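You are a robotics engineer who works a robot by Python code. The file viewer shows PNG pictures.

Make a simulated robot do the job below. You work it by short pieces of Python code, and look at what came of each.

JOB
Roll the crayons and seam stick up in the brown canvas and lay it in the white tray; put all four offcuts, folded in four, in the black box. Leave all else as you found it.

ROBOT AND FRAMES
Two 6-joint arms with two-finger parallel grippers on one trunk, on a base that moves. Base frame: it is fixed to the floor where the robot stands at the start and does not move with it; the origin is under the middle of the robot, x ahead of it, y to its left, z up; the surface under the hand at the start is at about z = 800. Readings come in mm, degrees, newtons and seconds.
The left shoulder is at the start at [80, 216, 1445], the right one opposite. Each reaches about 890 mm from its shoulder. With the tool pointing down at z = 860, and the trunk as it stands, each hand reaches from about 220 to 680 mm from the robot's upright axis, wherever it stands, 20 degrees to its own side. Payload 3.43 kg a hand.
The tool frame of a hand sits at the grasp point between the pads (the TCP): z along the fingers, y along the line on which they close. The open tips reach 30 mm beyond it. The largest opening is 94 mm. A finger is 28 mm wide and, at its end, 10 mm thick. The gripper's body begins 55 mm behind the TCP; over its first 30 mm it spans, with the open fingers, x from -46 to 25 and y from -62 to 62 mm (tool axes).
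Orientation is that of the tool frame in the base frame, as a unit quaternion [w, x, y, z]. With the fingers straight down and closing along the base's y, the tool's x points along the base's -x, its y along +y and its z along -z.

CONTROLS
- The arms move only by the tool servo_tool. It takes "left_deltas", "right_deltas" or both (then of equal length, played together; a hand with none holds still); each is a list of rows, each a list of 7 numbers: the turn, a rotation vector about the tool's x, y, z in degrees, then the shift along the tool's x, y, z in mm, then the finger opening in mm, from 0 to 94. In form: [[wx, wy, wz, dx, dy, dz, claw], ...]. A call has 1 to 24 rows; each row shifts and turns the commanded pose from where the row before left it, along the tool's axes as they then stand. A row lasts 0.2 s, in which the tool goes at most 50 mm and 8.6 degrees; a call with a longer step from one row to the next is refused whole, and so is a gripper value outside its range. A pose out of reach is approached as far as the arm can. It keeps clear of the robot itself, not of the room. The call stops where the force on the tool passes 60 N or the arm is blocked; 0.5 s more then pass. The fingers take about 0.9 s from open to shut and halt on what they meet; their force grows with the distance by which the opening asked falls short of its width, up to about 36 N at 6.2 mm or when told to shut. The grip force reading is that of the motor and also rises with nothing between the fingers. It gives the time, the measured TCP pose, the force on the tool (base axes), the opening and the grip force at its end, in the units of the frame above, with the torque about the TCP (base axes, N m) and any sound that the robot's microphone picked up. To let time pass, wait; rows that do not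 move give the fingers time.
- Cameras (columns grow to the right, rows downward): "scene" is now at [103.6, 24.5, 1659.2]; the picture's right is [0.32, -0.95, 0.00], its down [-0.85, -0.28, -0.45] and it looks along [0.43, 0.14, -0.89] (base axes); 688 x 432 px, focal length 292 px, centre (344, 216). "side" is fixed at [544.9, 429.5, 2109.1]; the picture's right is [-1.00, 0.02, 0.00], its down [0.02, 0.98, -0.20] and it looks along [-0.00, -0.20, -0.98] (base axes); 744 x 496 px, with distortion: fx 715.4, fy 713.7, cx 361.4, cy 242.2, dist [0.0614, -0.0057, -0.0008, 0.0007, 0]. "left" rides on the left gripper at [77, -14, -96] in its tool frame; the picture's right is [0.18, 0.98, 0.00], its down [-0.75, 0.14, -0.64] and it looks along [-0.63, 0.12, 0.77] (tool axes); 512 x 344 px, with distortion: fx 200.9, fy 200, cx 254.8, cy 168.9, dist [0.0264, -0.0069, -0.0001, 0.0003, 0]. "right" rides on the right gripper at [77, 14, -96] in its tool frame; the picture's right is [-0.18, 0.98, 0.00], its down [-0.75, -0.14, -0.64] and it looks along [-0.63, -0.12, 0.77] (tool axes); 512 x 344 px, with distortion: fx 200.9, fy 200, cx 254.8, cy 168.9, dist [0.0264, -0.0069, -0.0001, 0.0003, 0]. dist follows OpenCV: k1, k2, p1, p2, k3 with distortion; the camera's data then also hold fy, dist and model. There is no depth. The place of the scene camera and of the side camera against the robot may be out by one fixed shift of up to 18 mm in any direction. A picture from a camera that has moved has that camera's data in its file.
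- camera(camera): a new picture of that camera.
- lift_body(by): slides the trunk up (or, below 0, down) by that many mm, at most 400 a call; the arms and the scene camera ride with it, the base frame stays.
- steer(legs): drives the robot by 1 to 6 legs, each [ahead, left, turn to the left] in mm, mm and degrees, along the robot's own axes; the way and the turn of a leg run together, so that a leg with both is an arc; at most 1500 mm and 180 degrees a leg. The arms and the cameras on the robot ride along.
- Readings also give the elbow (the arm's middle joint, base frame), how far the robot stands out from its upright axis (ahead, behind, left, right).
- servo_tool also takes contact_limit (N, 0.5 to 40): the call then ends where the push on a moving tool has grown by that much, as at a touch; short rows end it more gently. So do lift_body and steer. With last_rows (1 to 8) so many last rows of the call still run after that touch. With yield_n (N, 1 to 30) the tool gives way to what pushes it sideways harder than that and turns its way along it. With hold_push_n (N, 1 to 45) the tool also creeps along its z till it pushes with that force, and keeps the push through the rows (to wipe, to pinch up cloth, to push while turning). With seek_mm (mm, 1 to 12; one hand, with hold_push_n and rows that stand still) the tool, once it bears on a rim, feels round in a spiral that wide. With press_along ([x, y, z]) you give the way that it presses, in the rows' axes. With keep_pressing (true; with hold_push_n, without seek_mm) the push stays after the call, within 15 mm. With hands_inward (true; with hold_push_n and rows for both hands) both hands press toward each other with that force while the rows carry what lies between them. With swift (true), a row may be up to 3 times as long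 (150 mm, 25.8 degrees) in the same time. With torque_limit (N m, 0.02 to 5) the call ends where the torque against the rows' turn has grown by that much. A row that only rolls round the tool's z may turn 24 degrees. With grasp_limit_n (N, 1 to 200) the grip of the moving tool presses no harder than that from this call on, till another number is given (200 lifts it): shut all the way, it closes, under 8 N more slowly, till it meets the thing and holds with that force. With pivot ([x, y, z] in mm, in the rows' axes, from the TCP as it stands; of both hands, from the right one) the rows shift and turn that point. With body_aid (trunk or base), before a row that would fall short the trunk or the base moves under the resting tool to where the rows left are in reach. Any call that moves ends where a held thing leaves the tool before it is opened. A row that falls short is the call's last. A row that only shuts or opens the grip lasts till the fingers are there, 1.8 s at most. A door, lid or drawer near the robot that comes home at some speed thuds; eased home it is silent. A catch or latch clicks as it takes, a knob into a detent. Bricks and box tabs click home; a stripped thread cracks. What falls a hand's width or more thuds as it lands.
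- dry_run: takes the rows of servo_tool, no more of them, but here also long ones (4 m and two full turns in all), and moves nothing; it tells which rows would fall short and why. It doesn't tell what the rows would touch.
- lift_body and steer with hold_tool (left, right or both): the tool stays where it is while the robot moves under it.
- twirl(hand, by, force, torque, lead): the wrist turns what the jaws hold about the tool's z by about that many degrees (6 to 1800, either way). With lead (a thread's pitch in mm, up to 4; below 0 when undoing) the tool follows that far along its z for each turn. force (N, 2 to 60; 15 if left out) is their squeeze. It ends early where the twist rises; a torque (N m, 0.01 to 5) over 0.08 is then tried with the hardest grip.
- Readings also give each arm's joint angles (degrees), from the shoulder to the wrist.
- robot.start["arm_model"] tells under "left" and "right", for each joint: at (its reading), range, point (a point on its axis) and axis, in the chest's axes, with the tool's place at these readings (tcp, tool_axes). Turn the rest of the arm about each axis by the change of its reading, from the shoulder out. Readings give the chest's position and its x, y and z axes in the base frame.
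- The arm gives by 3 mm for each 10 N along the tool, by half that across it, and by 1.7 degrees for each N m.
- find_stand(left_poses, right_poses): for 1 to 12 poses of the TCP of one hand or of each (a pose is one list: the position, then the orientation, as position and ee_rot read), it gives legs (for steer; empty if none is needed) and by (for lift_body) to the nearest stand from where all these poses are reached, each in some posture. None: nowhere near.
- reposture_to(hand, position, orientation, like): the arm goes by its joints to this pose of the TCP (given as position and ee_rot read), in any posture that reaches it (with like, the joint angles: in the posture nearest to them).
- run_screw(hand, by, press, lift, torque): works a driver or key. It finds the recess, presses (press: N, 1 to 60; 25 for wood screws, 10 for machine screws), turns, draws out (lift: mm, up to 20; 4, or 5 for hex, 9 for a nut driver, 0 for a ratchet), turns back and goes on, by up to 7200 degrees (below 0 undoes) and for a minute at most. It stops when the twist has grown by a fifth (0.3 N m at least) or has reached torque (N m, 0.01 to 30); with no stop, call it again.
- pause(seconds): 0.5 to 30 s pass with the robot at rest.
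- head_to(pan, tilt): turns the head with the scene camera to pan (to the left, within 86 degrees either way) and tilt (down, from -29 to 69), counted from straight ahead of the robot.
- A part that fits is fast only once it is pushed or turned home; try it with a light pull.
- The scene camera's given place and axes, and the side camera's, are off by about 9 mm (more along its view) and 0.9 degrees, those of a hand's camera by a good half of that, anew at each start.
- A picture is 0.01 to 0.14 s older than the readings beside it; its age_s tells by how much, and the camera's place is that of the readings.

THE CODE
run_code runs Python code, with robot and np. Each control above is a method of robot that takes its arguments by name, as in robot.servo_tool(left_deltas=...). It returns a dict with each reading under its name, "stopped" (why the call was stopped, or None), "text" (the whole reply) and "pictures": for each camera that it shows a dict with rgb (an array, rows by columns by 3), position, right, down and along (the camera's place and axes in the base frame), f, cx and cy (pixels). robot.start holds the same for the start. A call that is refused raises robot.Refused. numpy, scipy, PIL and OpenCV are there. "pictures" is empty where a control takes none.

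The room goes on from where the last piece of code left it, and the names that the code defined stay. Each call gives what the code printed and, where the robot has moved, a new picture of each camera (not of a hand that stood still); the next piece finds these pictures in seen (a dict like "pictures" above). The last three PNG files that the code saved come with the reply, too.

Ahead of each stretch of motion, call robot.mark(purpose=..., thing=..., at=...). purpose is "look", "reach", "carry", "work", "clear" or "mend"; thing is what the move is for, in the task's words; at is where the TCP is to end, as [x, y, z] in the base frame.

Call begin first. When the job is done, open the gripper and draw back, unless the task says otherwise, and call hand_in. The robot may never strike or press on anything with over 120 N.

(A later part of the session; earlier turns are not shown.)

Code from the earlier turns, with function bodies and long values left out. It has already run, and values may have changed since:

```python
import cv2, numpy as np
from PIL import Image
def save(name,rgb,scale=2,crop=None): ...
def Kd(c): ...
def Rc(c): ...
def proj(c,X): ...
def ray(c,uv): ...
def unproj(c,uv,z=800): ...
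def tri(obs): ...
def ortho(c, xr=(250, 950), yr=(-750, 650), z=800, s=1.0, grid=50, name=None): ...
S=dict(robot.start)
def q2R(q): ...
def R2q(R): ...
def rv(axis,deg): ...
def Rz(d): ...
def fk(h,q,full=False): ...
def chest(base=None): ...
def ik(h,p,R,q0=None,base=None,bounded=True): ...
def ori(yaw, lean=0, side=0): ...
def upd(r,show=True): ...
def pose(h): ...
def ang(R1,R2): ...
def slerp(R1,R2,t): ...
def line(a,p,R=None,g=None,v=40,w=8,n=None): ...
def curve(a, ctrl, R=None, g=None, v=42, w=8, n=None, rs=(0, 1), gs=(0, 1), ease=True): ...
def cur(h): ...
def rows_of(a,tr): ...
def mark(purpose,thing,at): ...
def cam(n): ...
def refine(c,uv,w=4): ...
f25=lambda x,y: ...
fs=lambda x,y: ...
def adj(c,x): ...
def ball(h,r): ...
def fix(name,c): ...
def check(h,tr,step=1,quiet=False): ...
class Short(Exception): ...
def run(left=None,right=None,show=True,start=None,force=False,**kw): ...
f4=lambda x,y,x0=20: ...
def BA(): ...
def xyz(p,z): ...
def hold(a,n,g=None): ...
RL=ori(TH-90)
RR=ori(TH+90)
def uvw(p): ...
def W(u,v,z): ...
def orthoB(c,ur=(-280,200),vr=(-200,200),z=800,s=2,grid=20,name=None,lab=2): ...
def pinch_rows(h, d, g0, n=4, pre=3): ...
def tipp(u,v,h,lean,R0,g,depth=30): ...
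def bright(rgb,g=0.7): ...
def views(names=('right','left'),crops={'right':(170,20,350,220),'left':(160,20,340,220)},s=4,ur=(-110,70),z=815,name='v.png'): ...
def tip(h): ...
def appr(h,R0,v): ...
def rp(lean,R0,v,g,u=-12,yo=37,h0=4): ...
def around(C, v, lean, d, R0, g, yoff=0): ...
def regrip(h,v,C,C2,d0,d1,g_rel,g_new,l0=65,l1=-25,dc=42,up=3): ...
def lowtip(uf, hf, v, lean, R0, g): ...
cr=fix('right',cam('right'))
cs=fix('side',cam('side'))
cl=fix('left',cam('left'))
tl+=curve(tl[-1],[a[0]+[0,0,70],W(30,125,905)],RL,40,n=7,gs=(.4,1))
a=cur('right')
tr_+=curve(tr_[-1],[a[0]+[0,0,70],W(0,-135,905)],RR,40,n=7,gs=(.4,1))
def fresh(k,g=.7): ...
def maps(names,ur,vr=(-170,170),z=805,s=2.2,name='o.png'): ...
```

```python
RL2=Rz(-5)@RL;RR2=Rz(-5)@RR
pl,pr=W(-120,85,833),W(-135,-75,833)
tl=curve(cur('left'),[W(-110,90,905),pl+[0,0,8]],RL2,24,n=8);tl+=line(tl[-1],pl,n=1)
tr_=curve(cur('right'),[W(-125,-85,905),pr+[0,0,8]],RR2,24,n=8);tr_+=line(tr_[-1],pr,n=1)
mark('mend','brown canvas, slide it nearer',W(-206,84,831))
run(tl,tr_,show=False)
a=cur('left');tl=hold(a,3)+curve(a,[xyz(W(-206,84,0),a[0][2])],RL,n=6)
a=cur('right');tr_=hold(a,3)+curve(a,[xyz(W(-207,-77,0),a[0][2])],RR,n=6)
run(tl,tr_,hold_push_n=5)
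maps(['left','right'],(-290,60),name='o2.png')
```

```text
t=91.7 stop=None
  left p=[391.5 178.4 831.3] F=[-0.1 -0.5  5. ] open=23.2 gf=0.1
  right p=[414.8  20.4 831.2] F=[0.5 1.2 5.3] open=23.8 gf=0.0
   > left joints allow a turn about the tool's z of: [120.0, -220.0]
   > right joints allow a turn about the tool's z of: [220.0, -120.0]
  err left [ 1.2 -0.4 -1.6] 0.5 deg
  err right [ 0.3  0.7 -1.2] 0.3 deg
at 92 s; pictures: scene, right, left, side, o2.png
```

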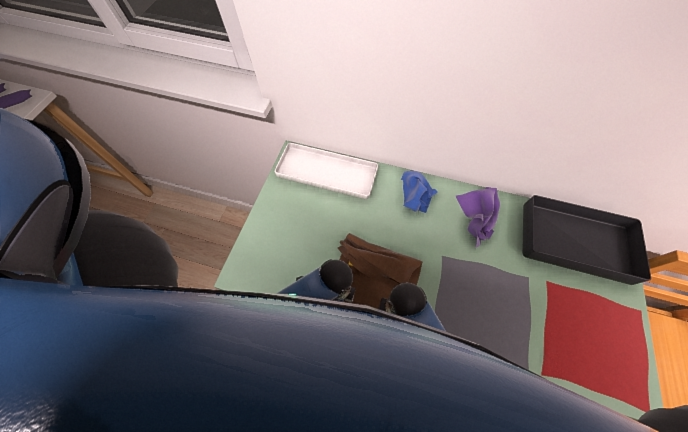

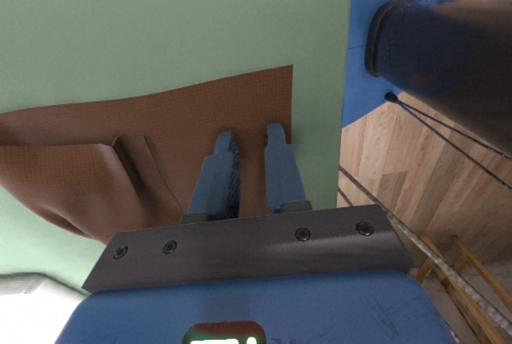

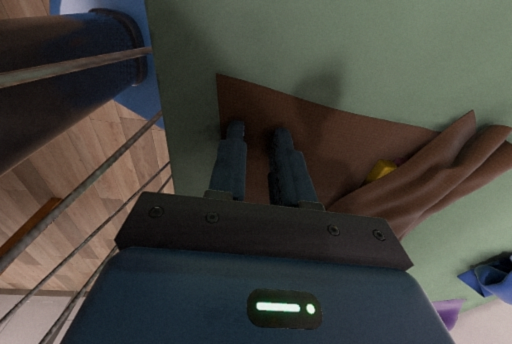

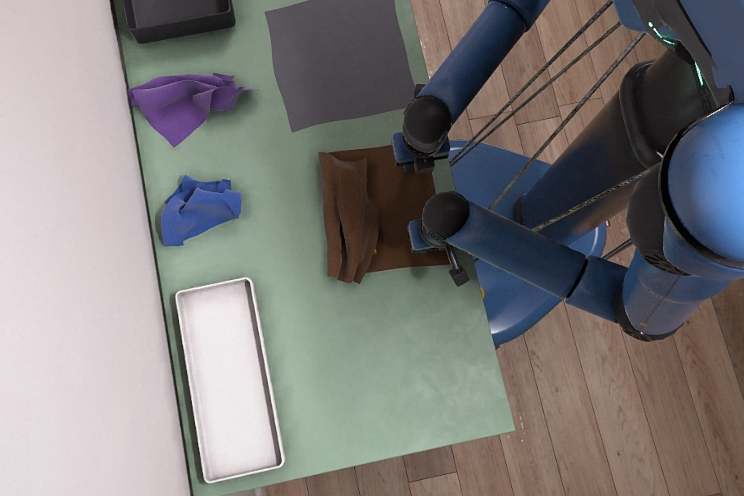

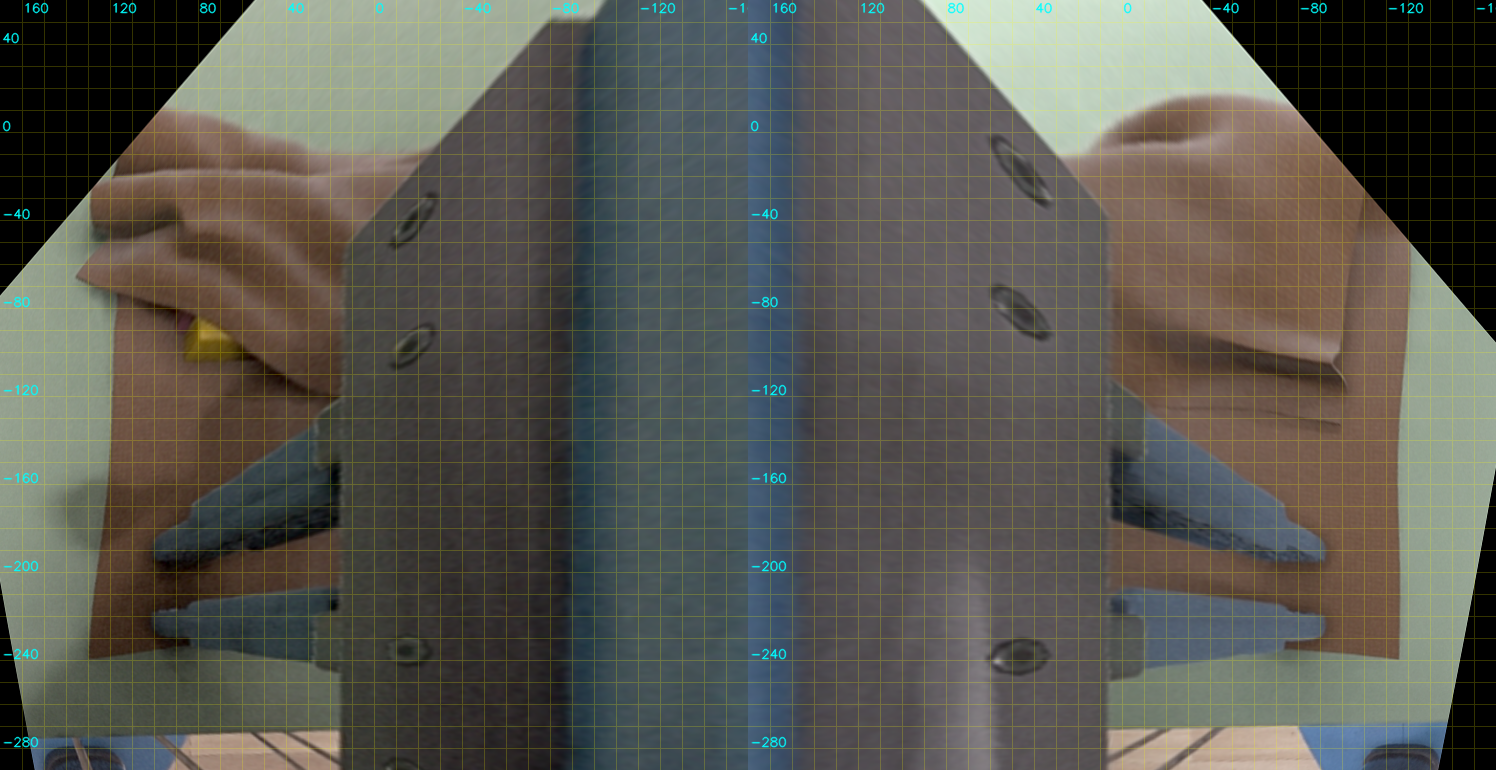

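```python
orthoB(fresh('side'),(-170,30),(-160,160),z=808,s=4.5,grid=10,name='o.png')
save('a.png',fresh('right')['rgb'],5,(0,90,230,260))
save('b.png',fresh('left')['rgb'],6,(310,90,512,260))
```

```text
at 92 s; pictures: o.png, a.png, b.png
```

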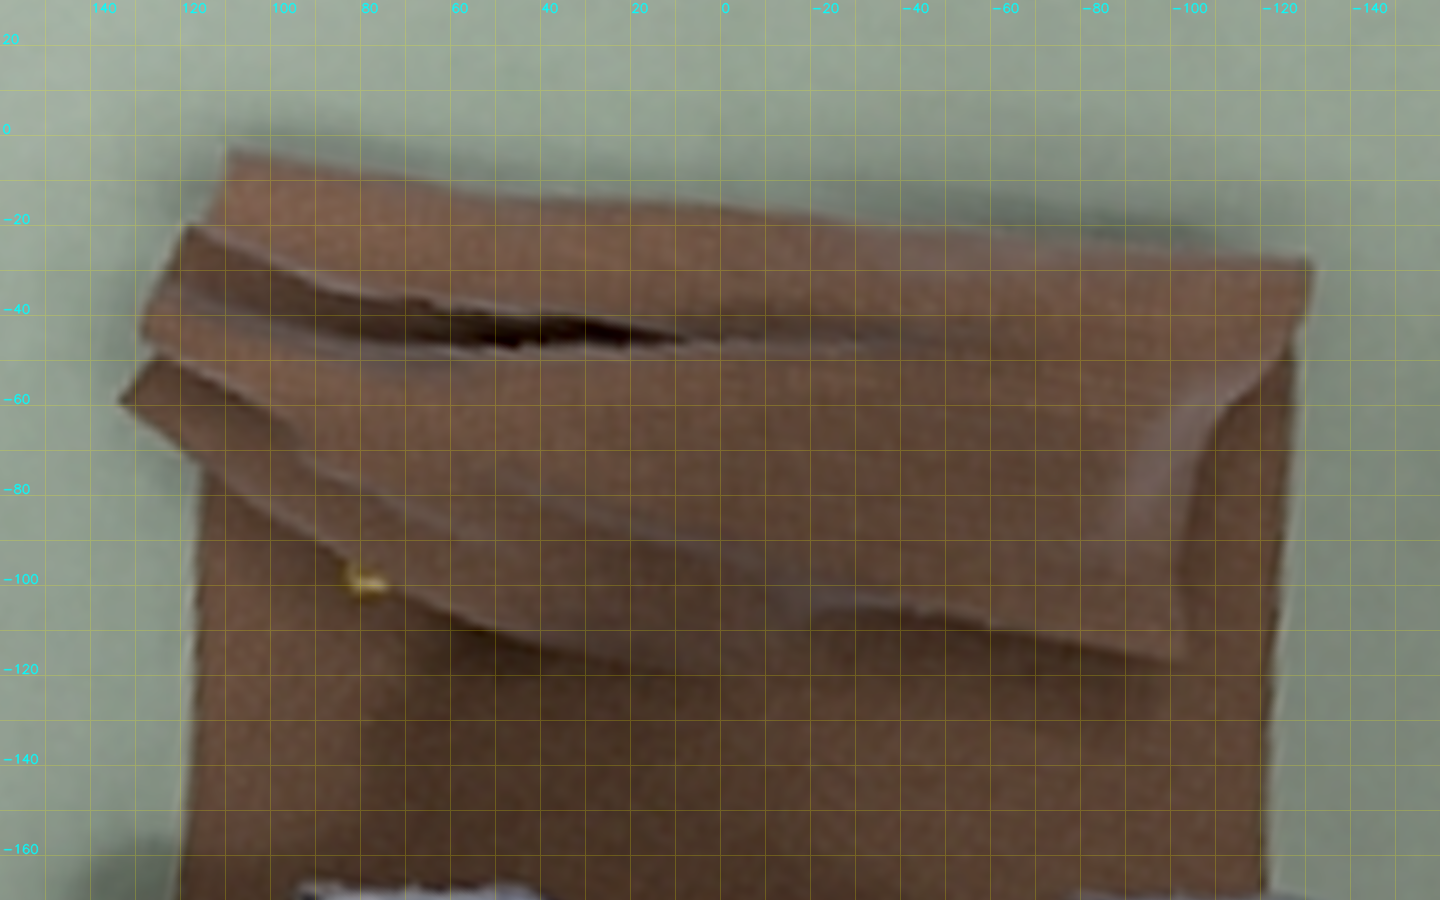

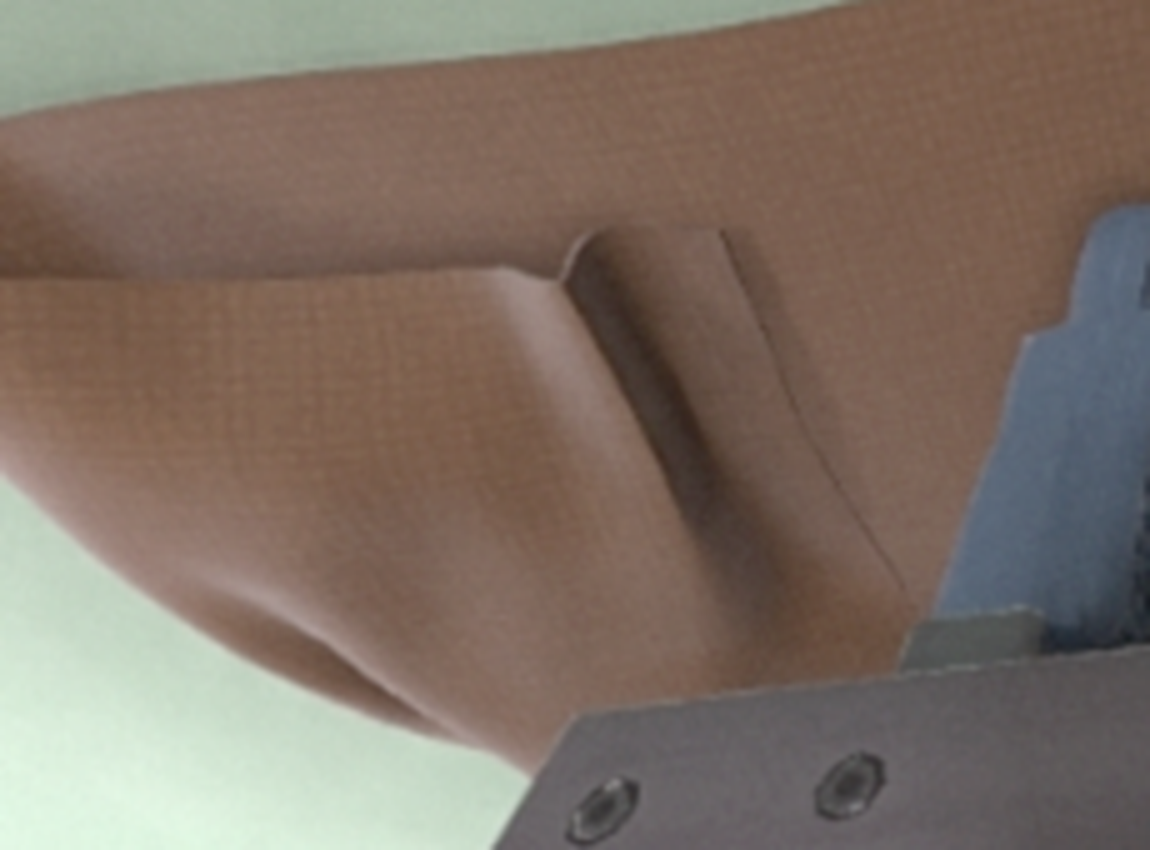

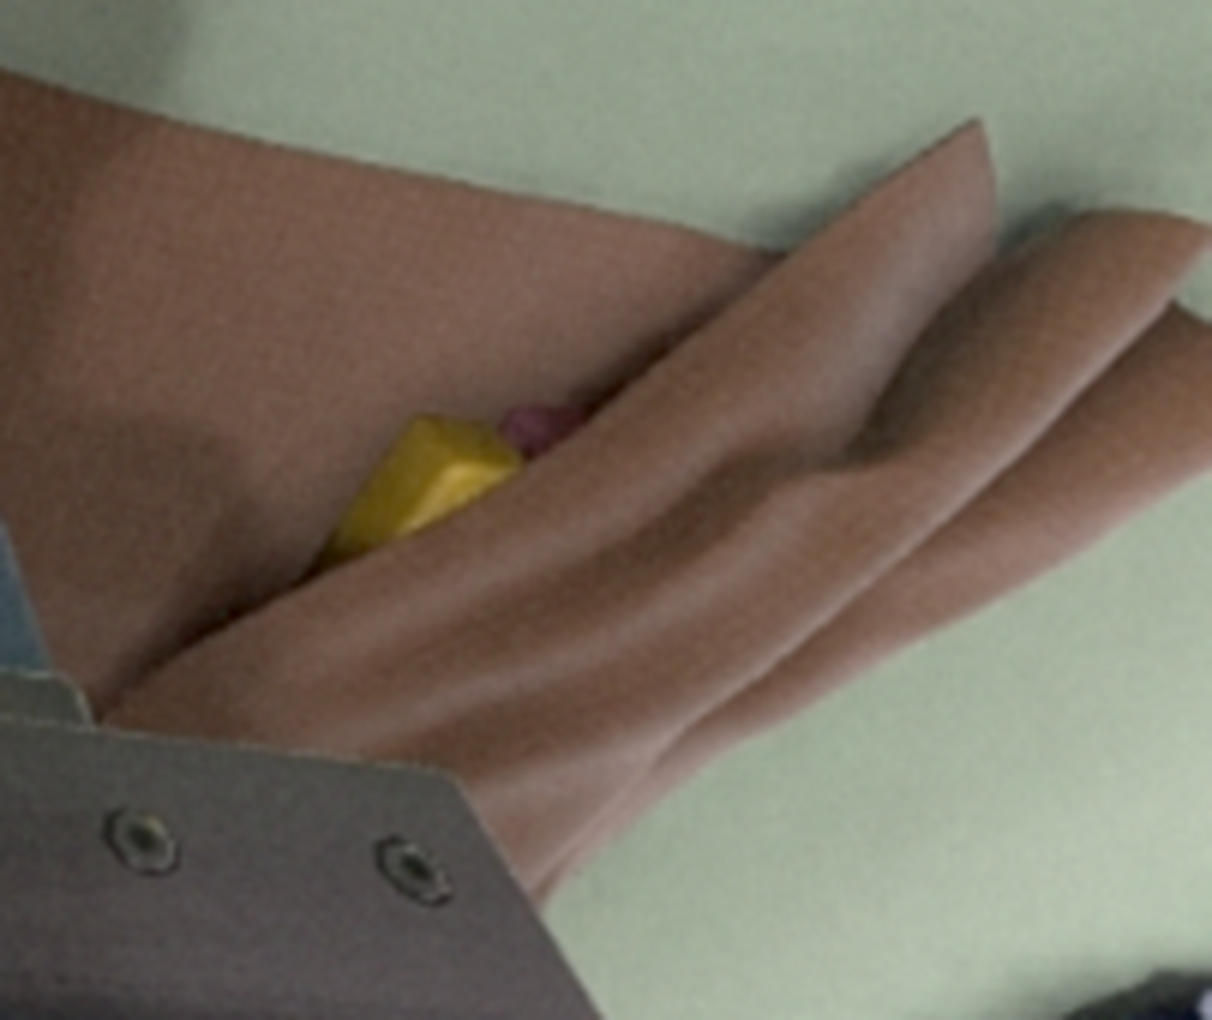

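```python
cs=fresh('side');cl=fresh('left');cr=fresh('right');ch=fresh('scene')
def t2(c,px,u,v,z=808): 
    X,e=tri([(c,np.array(px,float)),(cs,proj(cs,W(u,v,z))[0])]);return uvw(X)[0],e
print('left corner',t2(cl,(473.3,110),-59,133.5))
print('right nose',t2(cr,(112,146.5),-116.5,-103))
print('near left corner',uvw(unproj(cl,[(217,73)],801)),uvw(unproj(cs,[(449,264)],801)))
save('a.png',ch['rgb'],10,(330,225,430,300))
```

```text
left corner (array([-59.2, 133.3, 800.5]), [array([-1. ,  1.1]), array([0. , 0.4])])
right nose (array([-115.9, -100.3,  816.1]), [array([-0.1, -0. ]), array([0., 0.])])
near left corner [[-239.2  128.5  801. ]] [[-231.6  126.8  801. ]]
at 92 s; pictures: a.png
```

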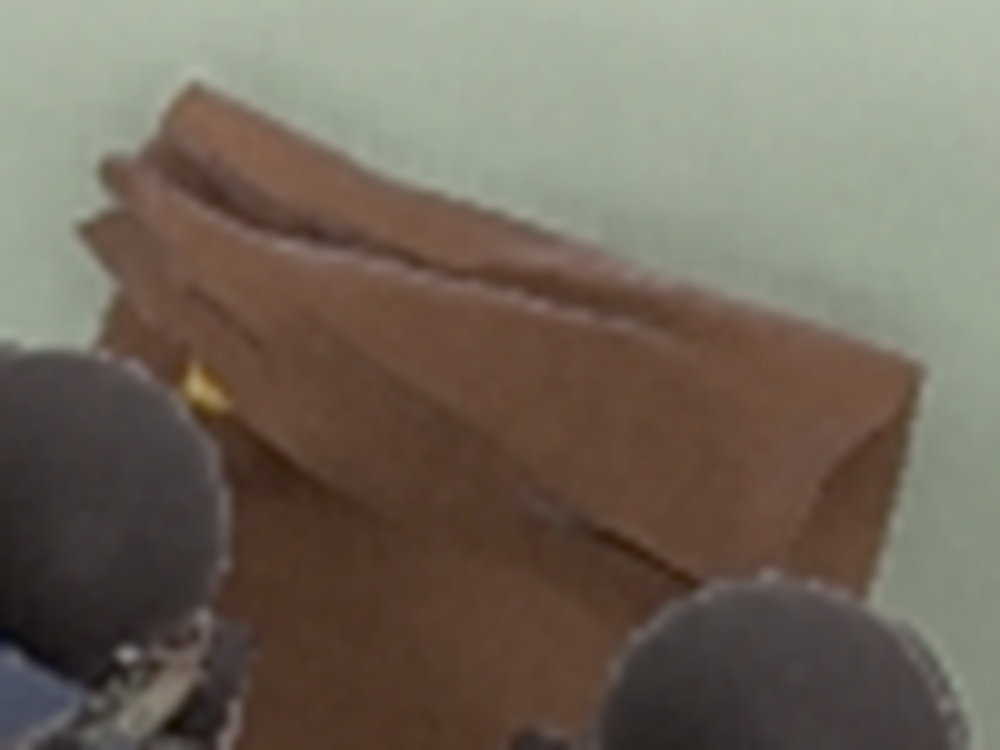

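```python
def pressed(h):
    # commanded pose while pressing: it lies under the measured one
    p,R,g=cur(h);return (p-[0,0,0.4*max(0,S[h+'_contact_force'][2]-0.7)],R,g)
st={h:pressed(h) for h in('left','right')}
RL3=Rz(-25)@RL
pl,pr=W(-63,114,832.8),W(-112,-98,834.5)
tl=curve(st['left'],[st['left'][0]+[0,0,50],pl+[-10,0,65],pl+[0,0,16]],RL3,36,n=9,gs=(.1,.6));tl+=line(tl[-1],pl,n=3)
tr_=curve(st['right'],[st['right'][0]+[0,0,50],pr+[-10,0,65],pr+[0,0,16]],RR,36,n=9,gs=(.1,.6));tr_+=line(tr_[-1],pr,n=3)
mark('mend','brown canvas, pinch the flap',pl)
run(tl,tr_,start=st)
run(hold(cur('left'),1,0),hold(cur('right'),1,0),grasp_limit_n=200)
views(crops={'right':(150,30,370,220),'left':(150,30,370,220)},s=3.5,ur=(-170,30))
```

```text
t=94.5 stop=None
  left p=[525.5 232.  832.8] F=[-1.1  0.2  1.8] open=35.1 gf=0.0
  right p=[510.8  13.2 835.3] F=[0.6 0.7 2.9] open=36.5 gf=0.1
   > left joints allow a turn about the tool's z of: [70.0, -270.0]
   > right joints allow a turn about the tool's z of: [230.0, -100.0]
  err left [-1.3  1.2  0. ] 0.2 deg
  err right [-0.8 -0.6  0.8] 0.1 deg
t=96.0 stop=None
  left p=[525.6 231.9 833.3] F=[-1.7  0.5  3. ] open=2.3 gf=36.4
  right p=[511.   13.1 834.7] F=[1.5 1.  2.8] open=1.1 gf=36.2
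   > left joints allow a turn about the tool's z of: [70.0, -270.0]
   > right joints allow a turn about the tool's z of: [230.0, -100.0]
  err left [ 0.1 -0.1  0.5] 0.0 deg
  err right [ 0.2 -0.1 -0.6] 0.0 deg
at 96 s; pictures: scene, right, left, side, v.png, o.png
```

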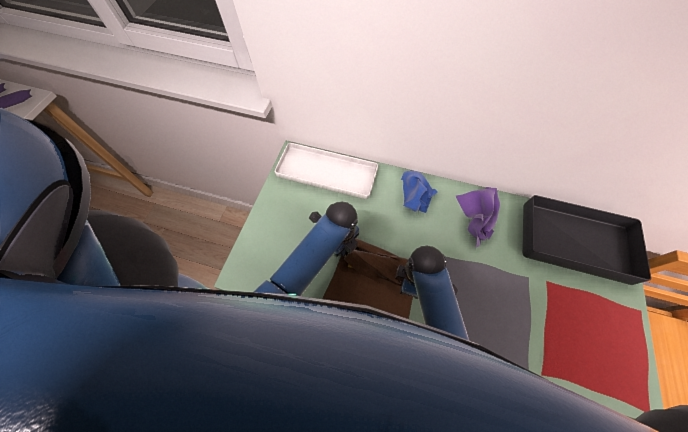

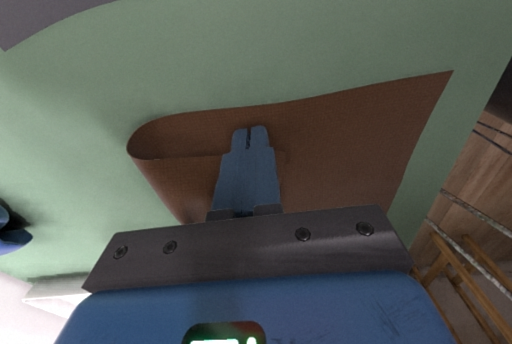

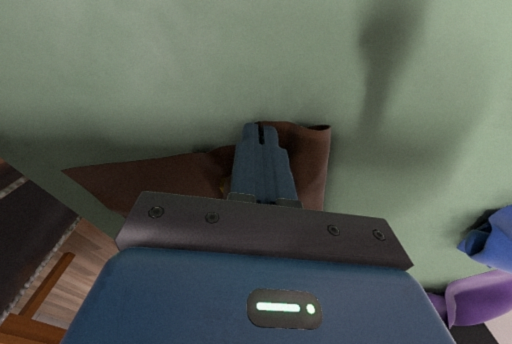

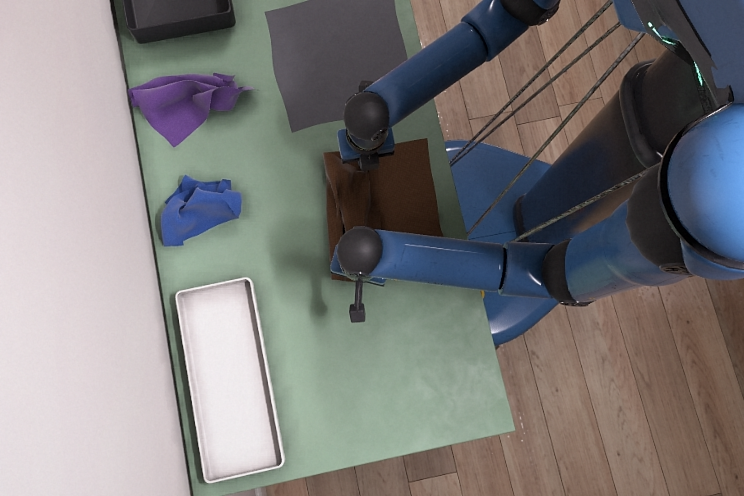

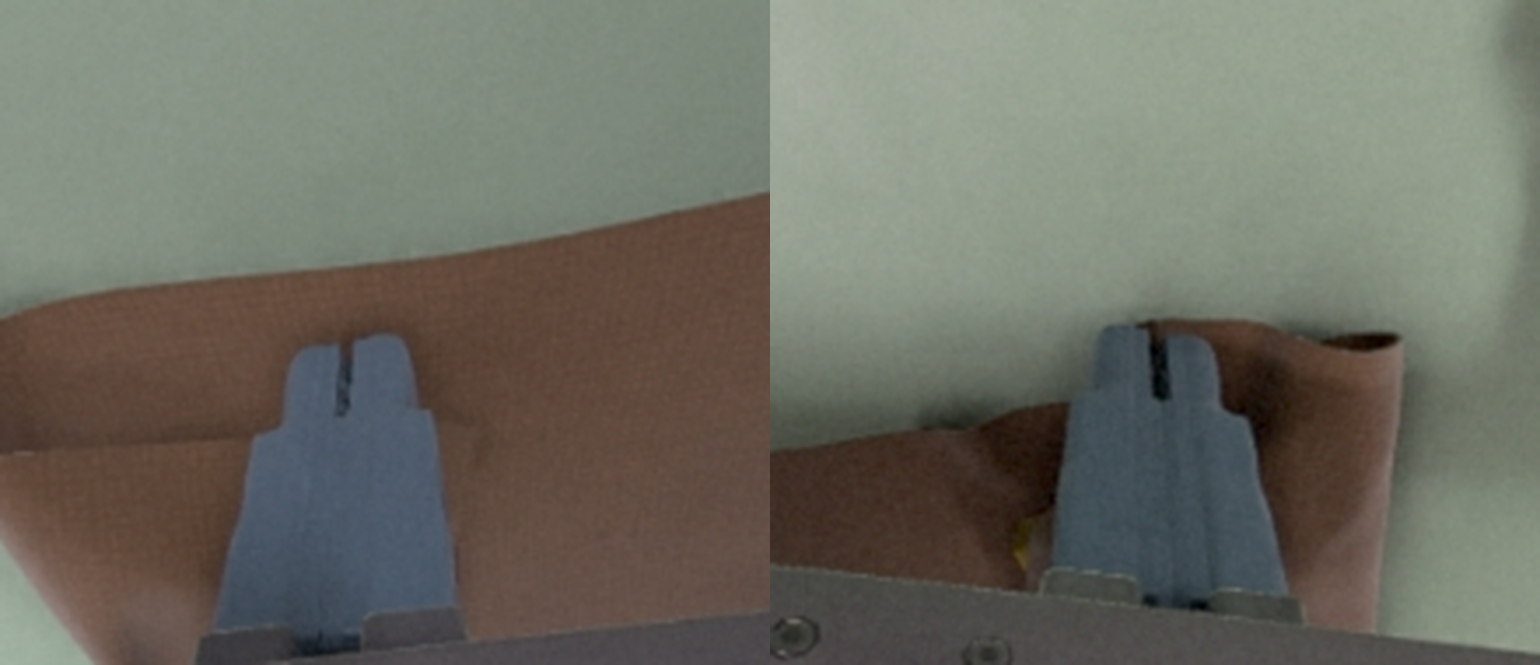

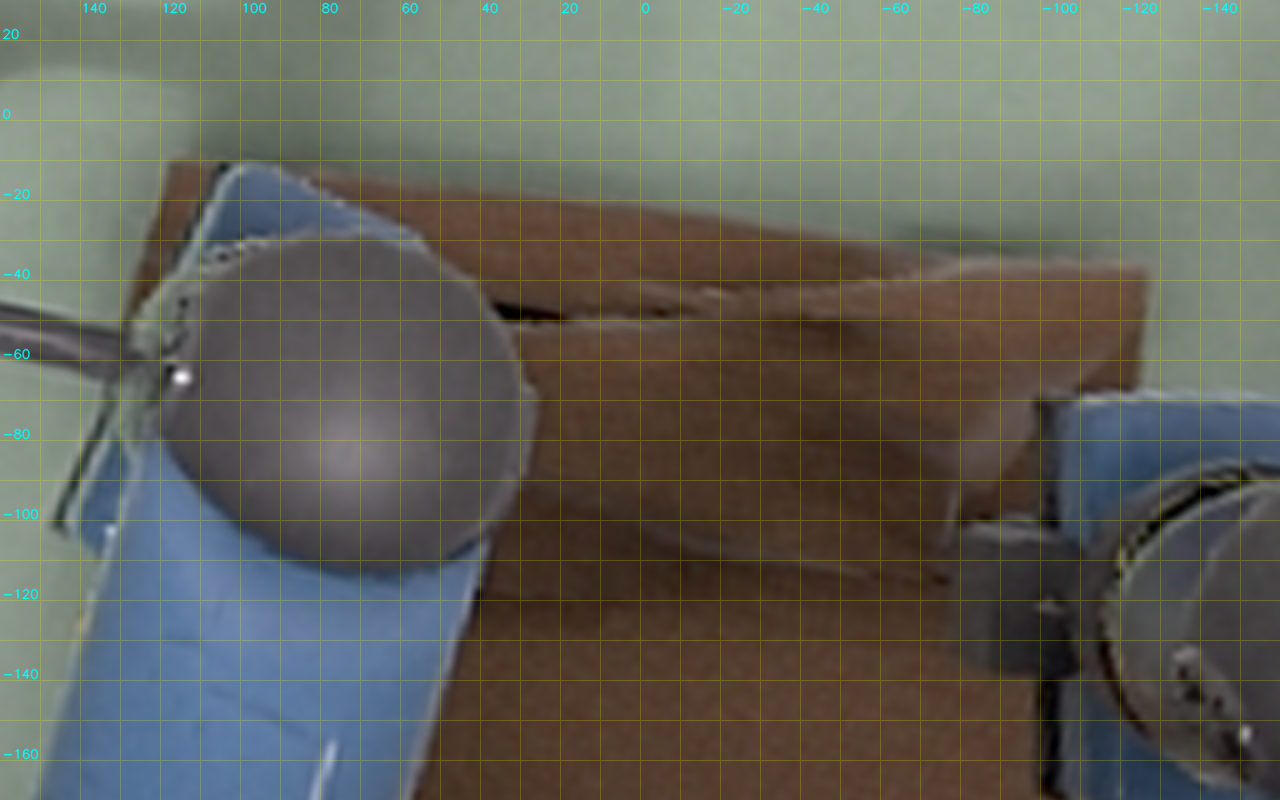

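```python
tl=curve(cur('left'),[W(-60,114,860),W(-45,114,875)],Rz(-12)@RL,n=5)
tr_=curve(cur('right'),[W(-110,-98,862),W(-90,-98,880)],RR,n=5)
mark('mend','brown canvas, open the flap',tl[-1][0])
run(tl,tr_)
views(crops={'right':(130,30,370,220),'left':(140,30,380,220)},s=3.2,ur=(-170,30))
```

```text
t=97.4 stop=None
  left p=[544.8 233.5 874.5] F=[-1.6  1.8  1.5] open=2.3 gf=36.0
  right p=[533.   17.7 880.4] F=[0.1 0.4 0.4] open=1.1 gf=36.0
   > left joints allow a turn about the tool's z of: [80.0, -250.0]
   > right joints allow a turn about the tool's z of: [230.0, -100.0]
  err left [ 0.2 -0.2 -0.5] 0.1 deg
  err right [-0.3  0.5  0.4] 0.1 deg
at 97 s; pictures: scene, right, left, side, v.png, o.png
```

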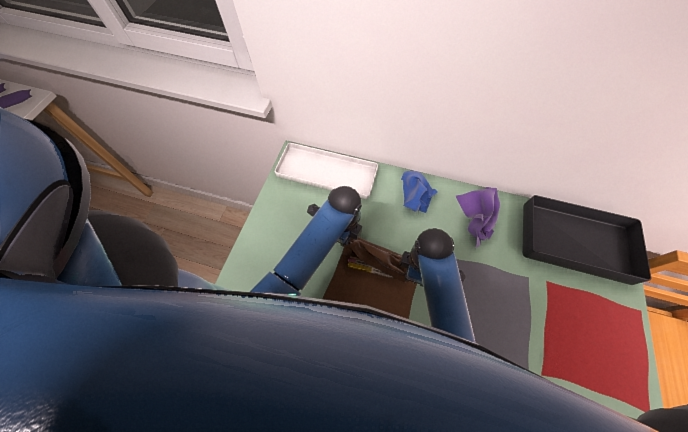

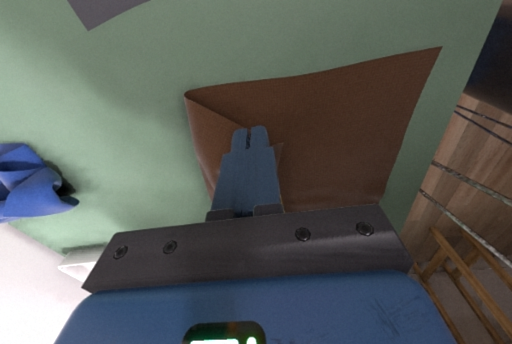

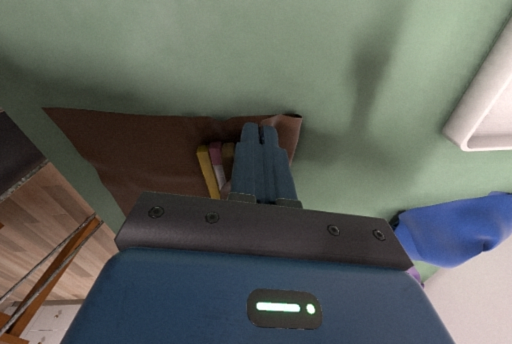

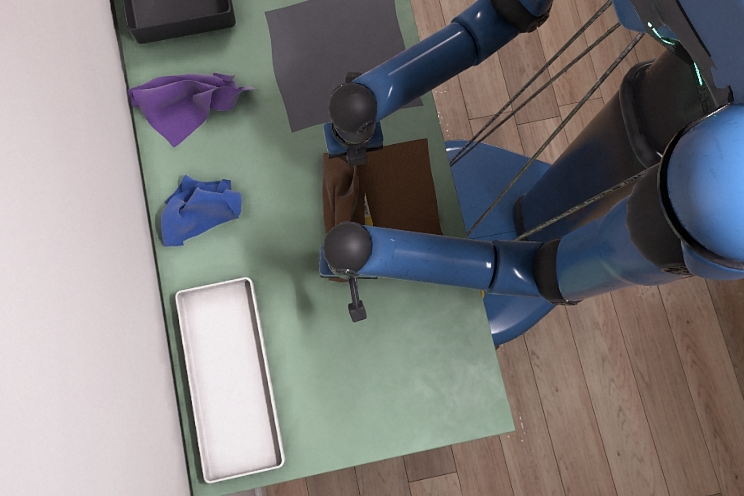

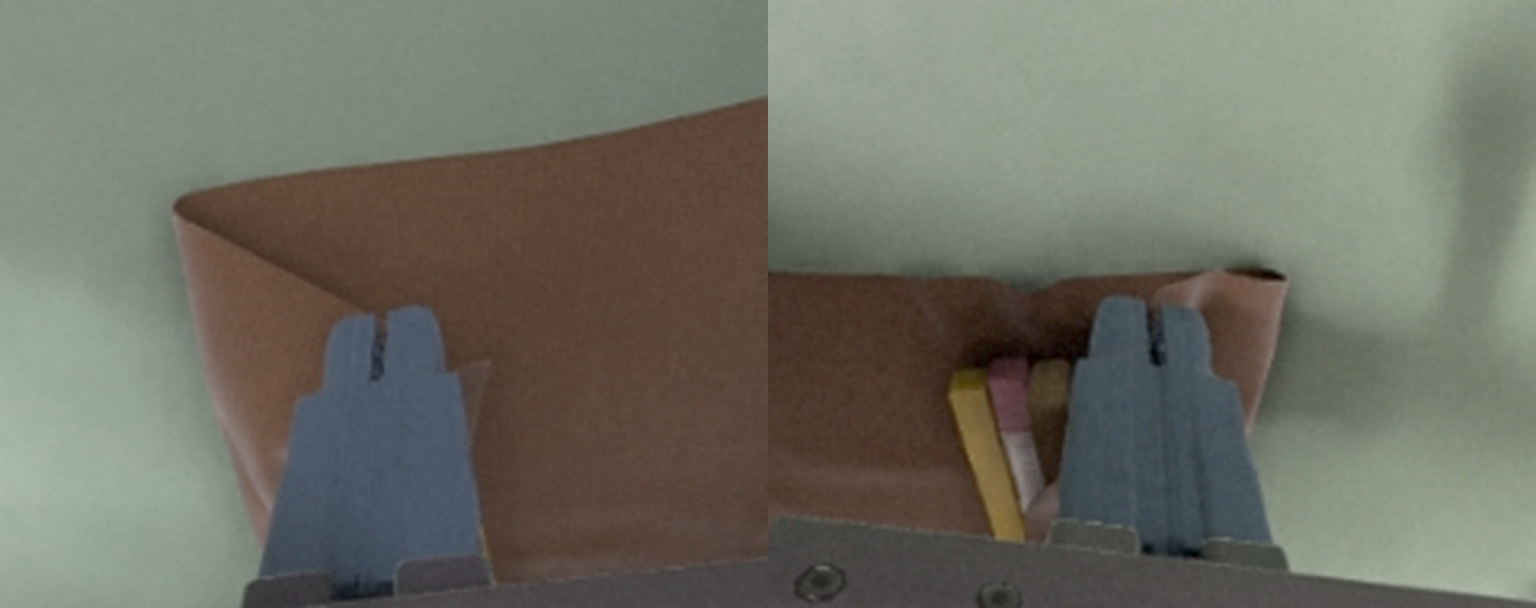

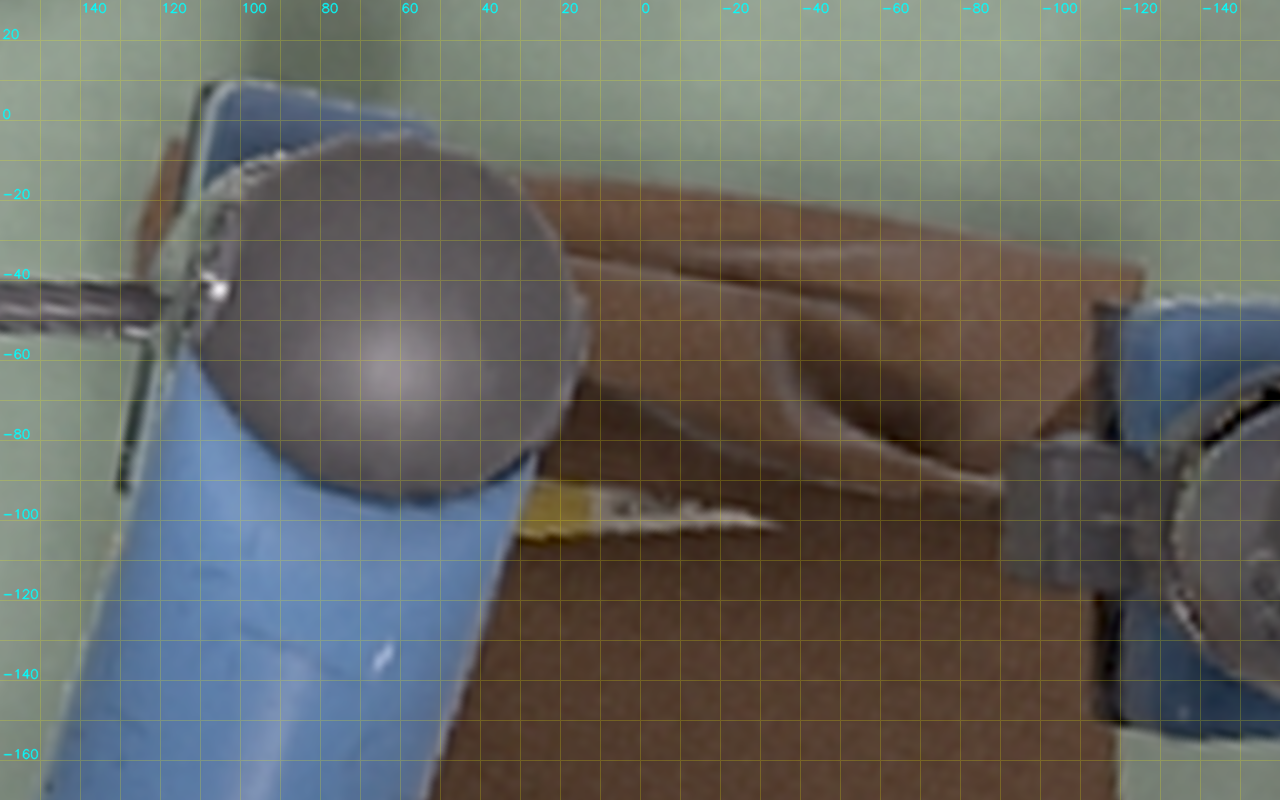

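```python
tl=curve(cur('left'),[W(-20,116,925),W(70,118,925),W(86,118,840)],RL,v=22,rs=(0,.5))
tr_=curve(cur('right'),[W(-40,-102,935),W(70,-106,935),W(88,-106,840)],RR,n=len(tl))
mark('mend','brown canvas, open the flap',tl[-1][0])
run(tl,tr_)
views(crops={'right':(170,0,512,260),'left':(0,0,342,260)},s=2.3,ur=(-140,130))
```

```text
t=100.1 stop=None
  left p=[672.8 259.  840.8] F=[-1.6 -1.2  1.9] open=2.3 gf=35.8
  right p=[710.7  38.7 840.1] F=[-0.5 -0.2  1. ] open=1.1 gf=35.7
   > left joints allow a turn about the tool's z of: [90.0, -250.0]
   > right joints allow a turn about the tool's z of: [240.0, -90.0]
  err left [-0.6  0.9  0.8] 0.3 deg
  err right [0.3 1.5 0.1] 0.6 deg
at 100 s; pictures: scene, right, left, side, v.png, o.png
```

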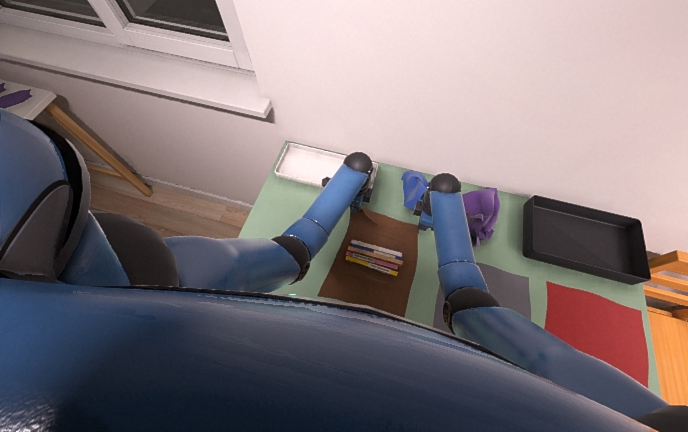

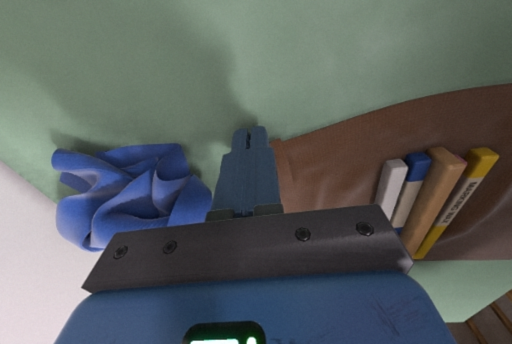

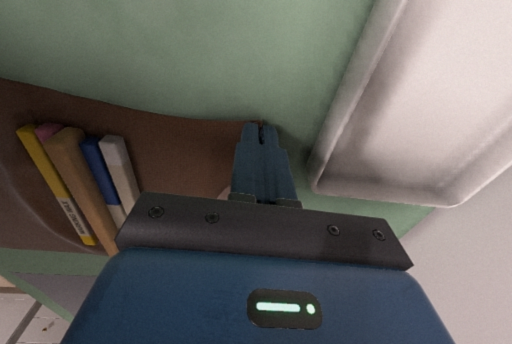

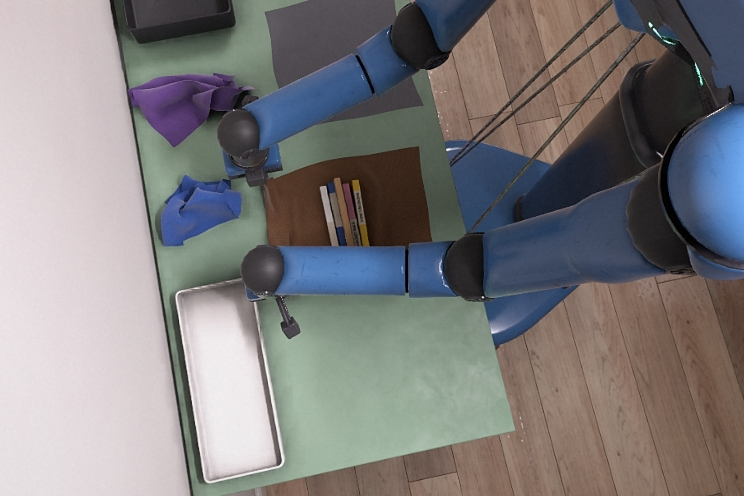

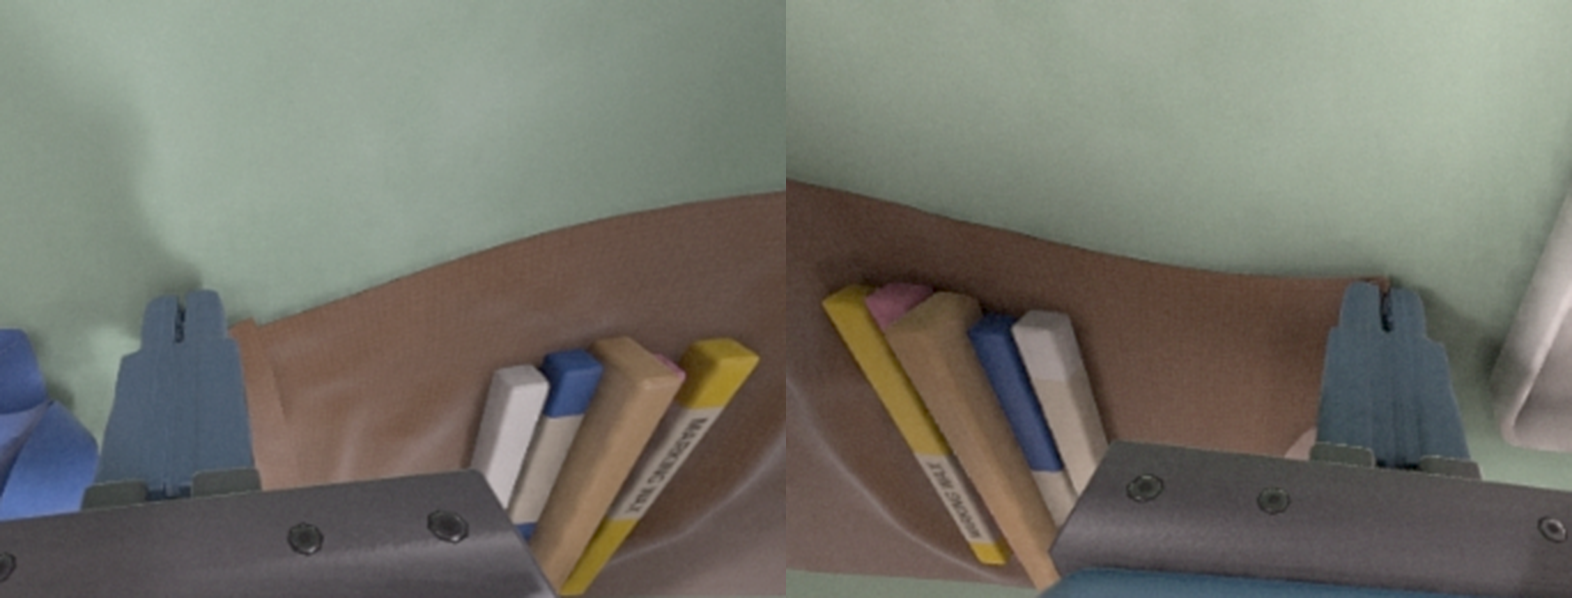

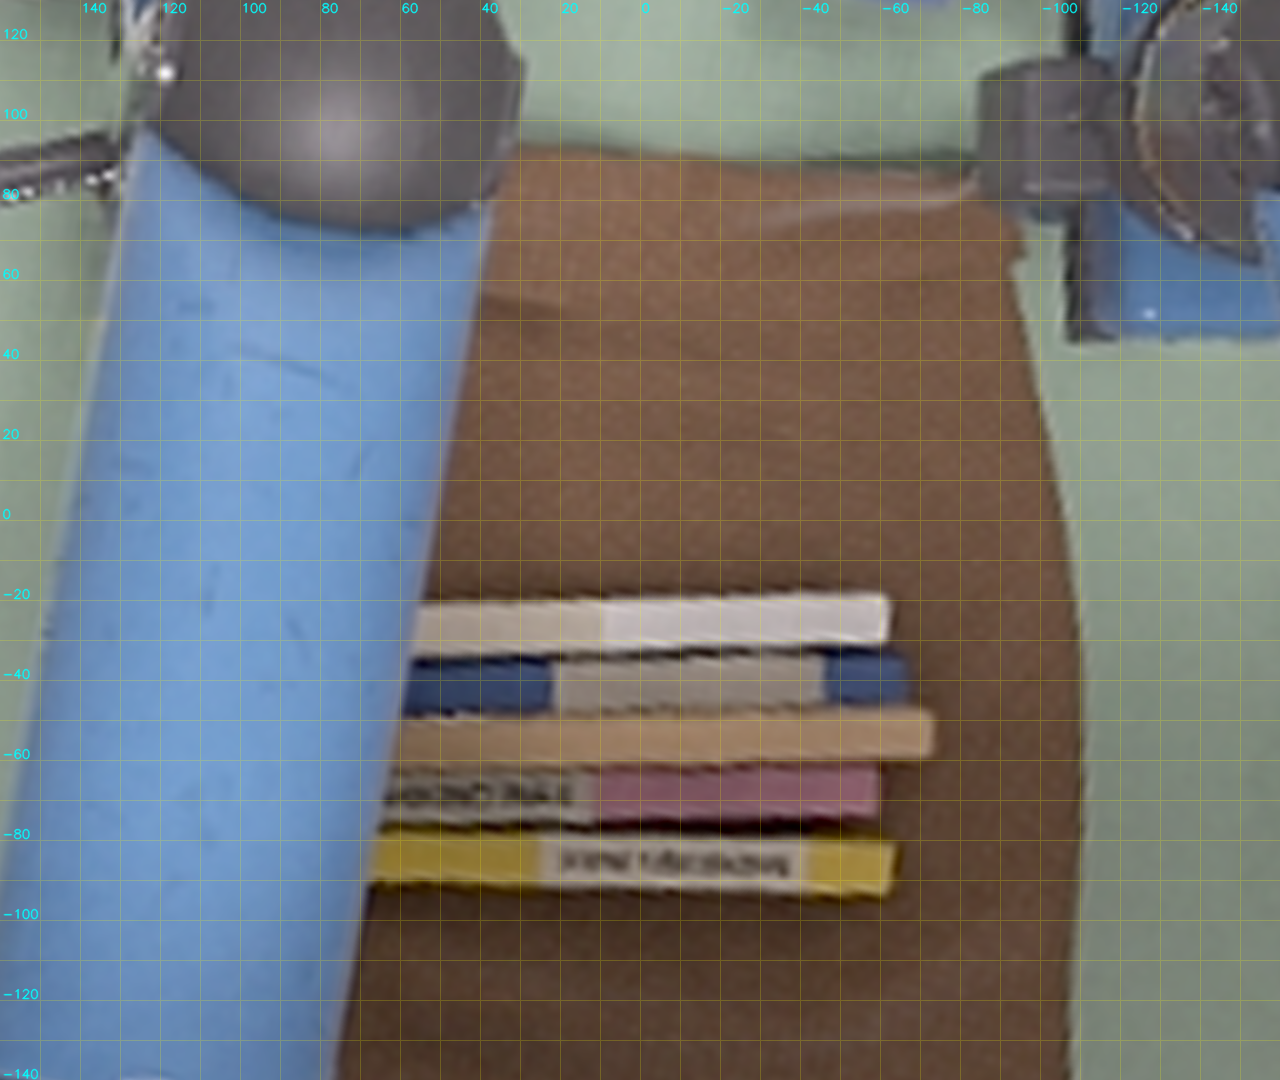

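```python
RRs=Rz(1.2)@RR
a=cur('right');t=hold(a,4,18);t+=curve(t[-1],[a[0]+[0,0,50],W(-55,13,915),W(-55,13,864)],RRs,28,v=32)
mark('mend','seam stick',W(-55,13,846.5))
run(right=t)
c=fresh('right');Image.fromarray(np.hstack([orthoB(c,(-120,20),(-100,40),z=z,s=5,grid=10) for z in(814,827)])).save('o.png')
```

```text
t=103.8 stop=None
  left p=[672.4 258.4 840.5] F=[-0.7 -0.7  1.6] open=2.3 gf=35.9
  right p=[550.3 132.5 864.4] F=[1.2 0.9 0.2] open=26.2 gf=0.0
   > right joints allow a turn about the tool's z of: [220.0, -110.0]
  err right [-0.2  0.2  0.4] 0.2 deg
at 104 s; pictures: scene, right, side, o.png
```

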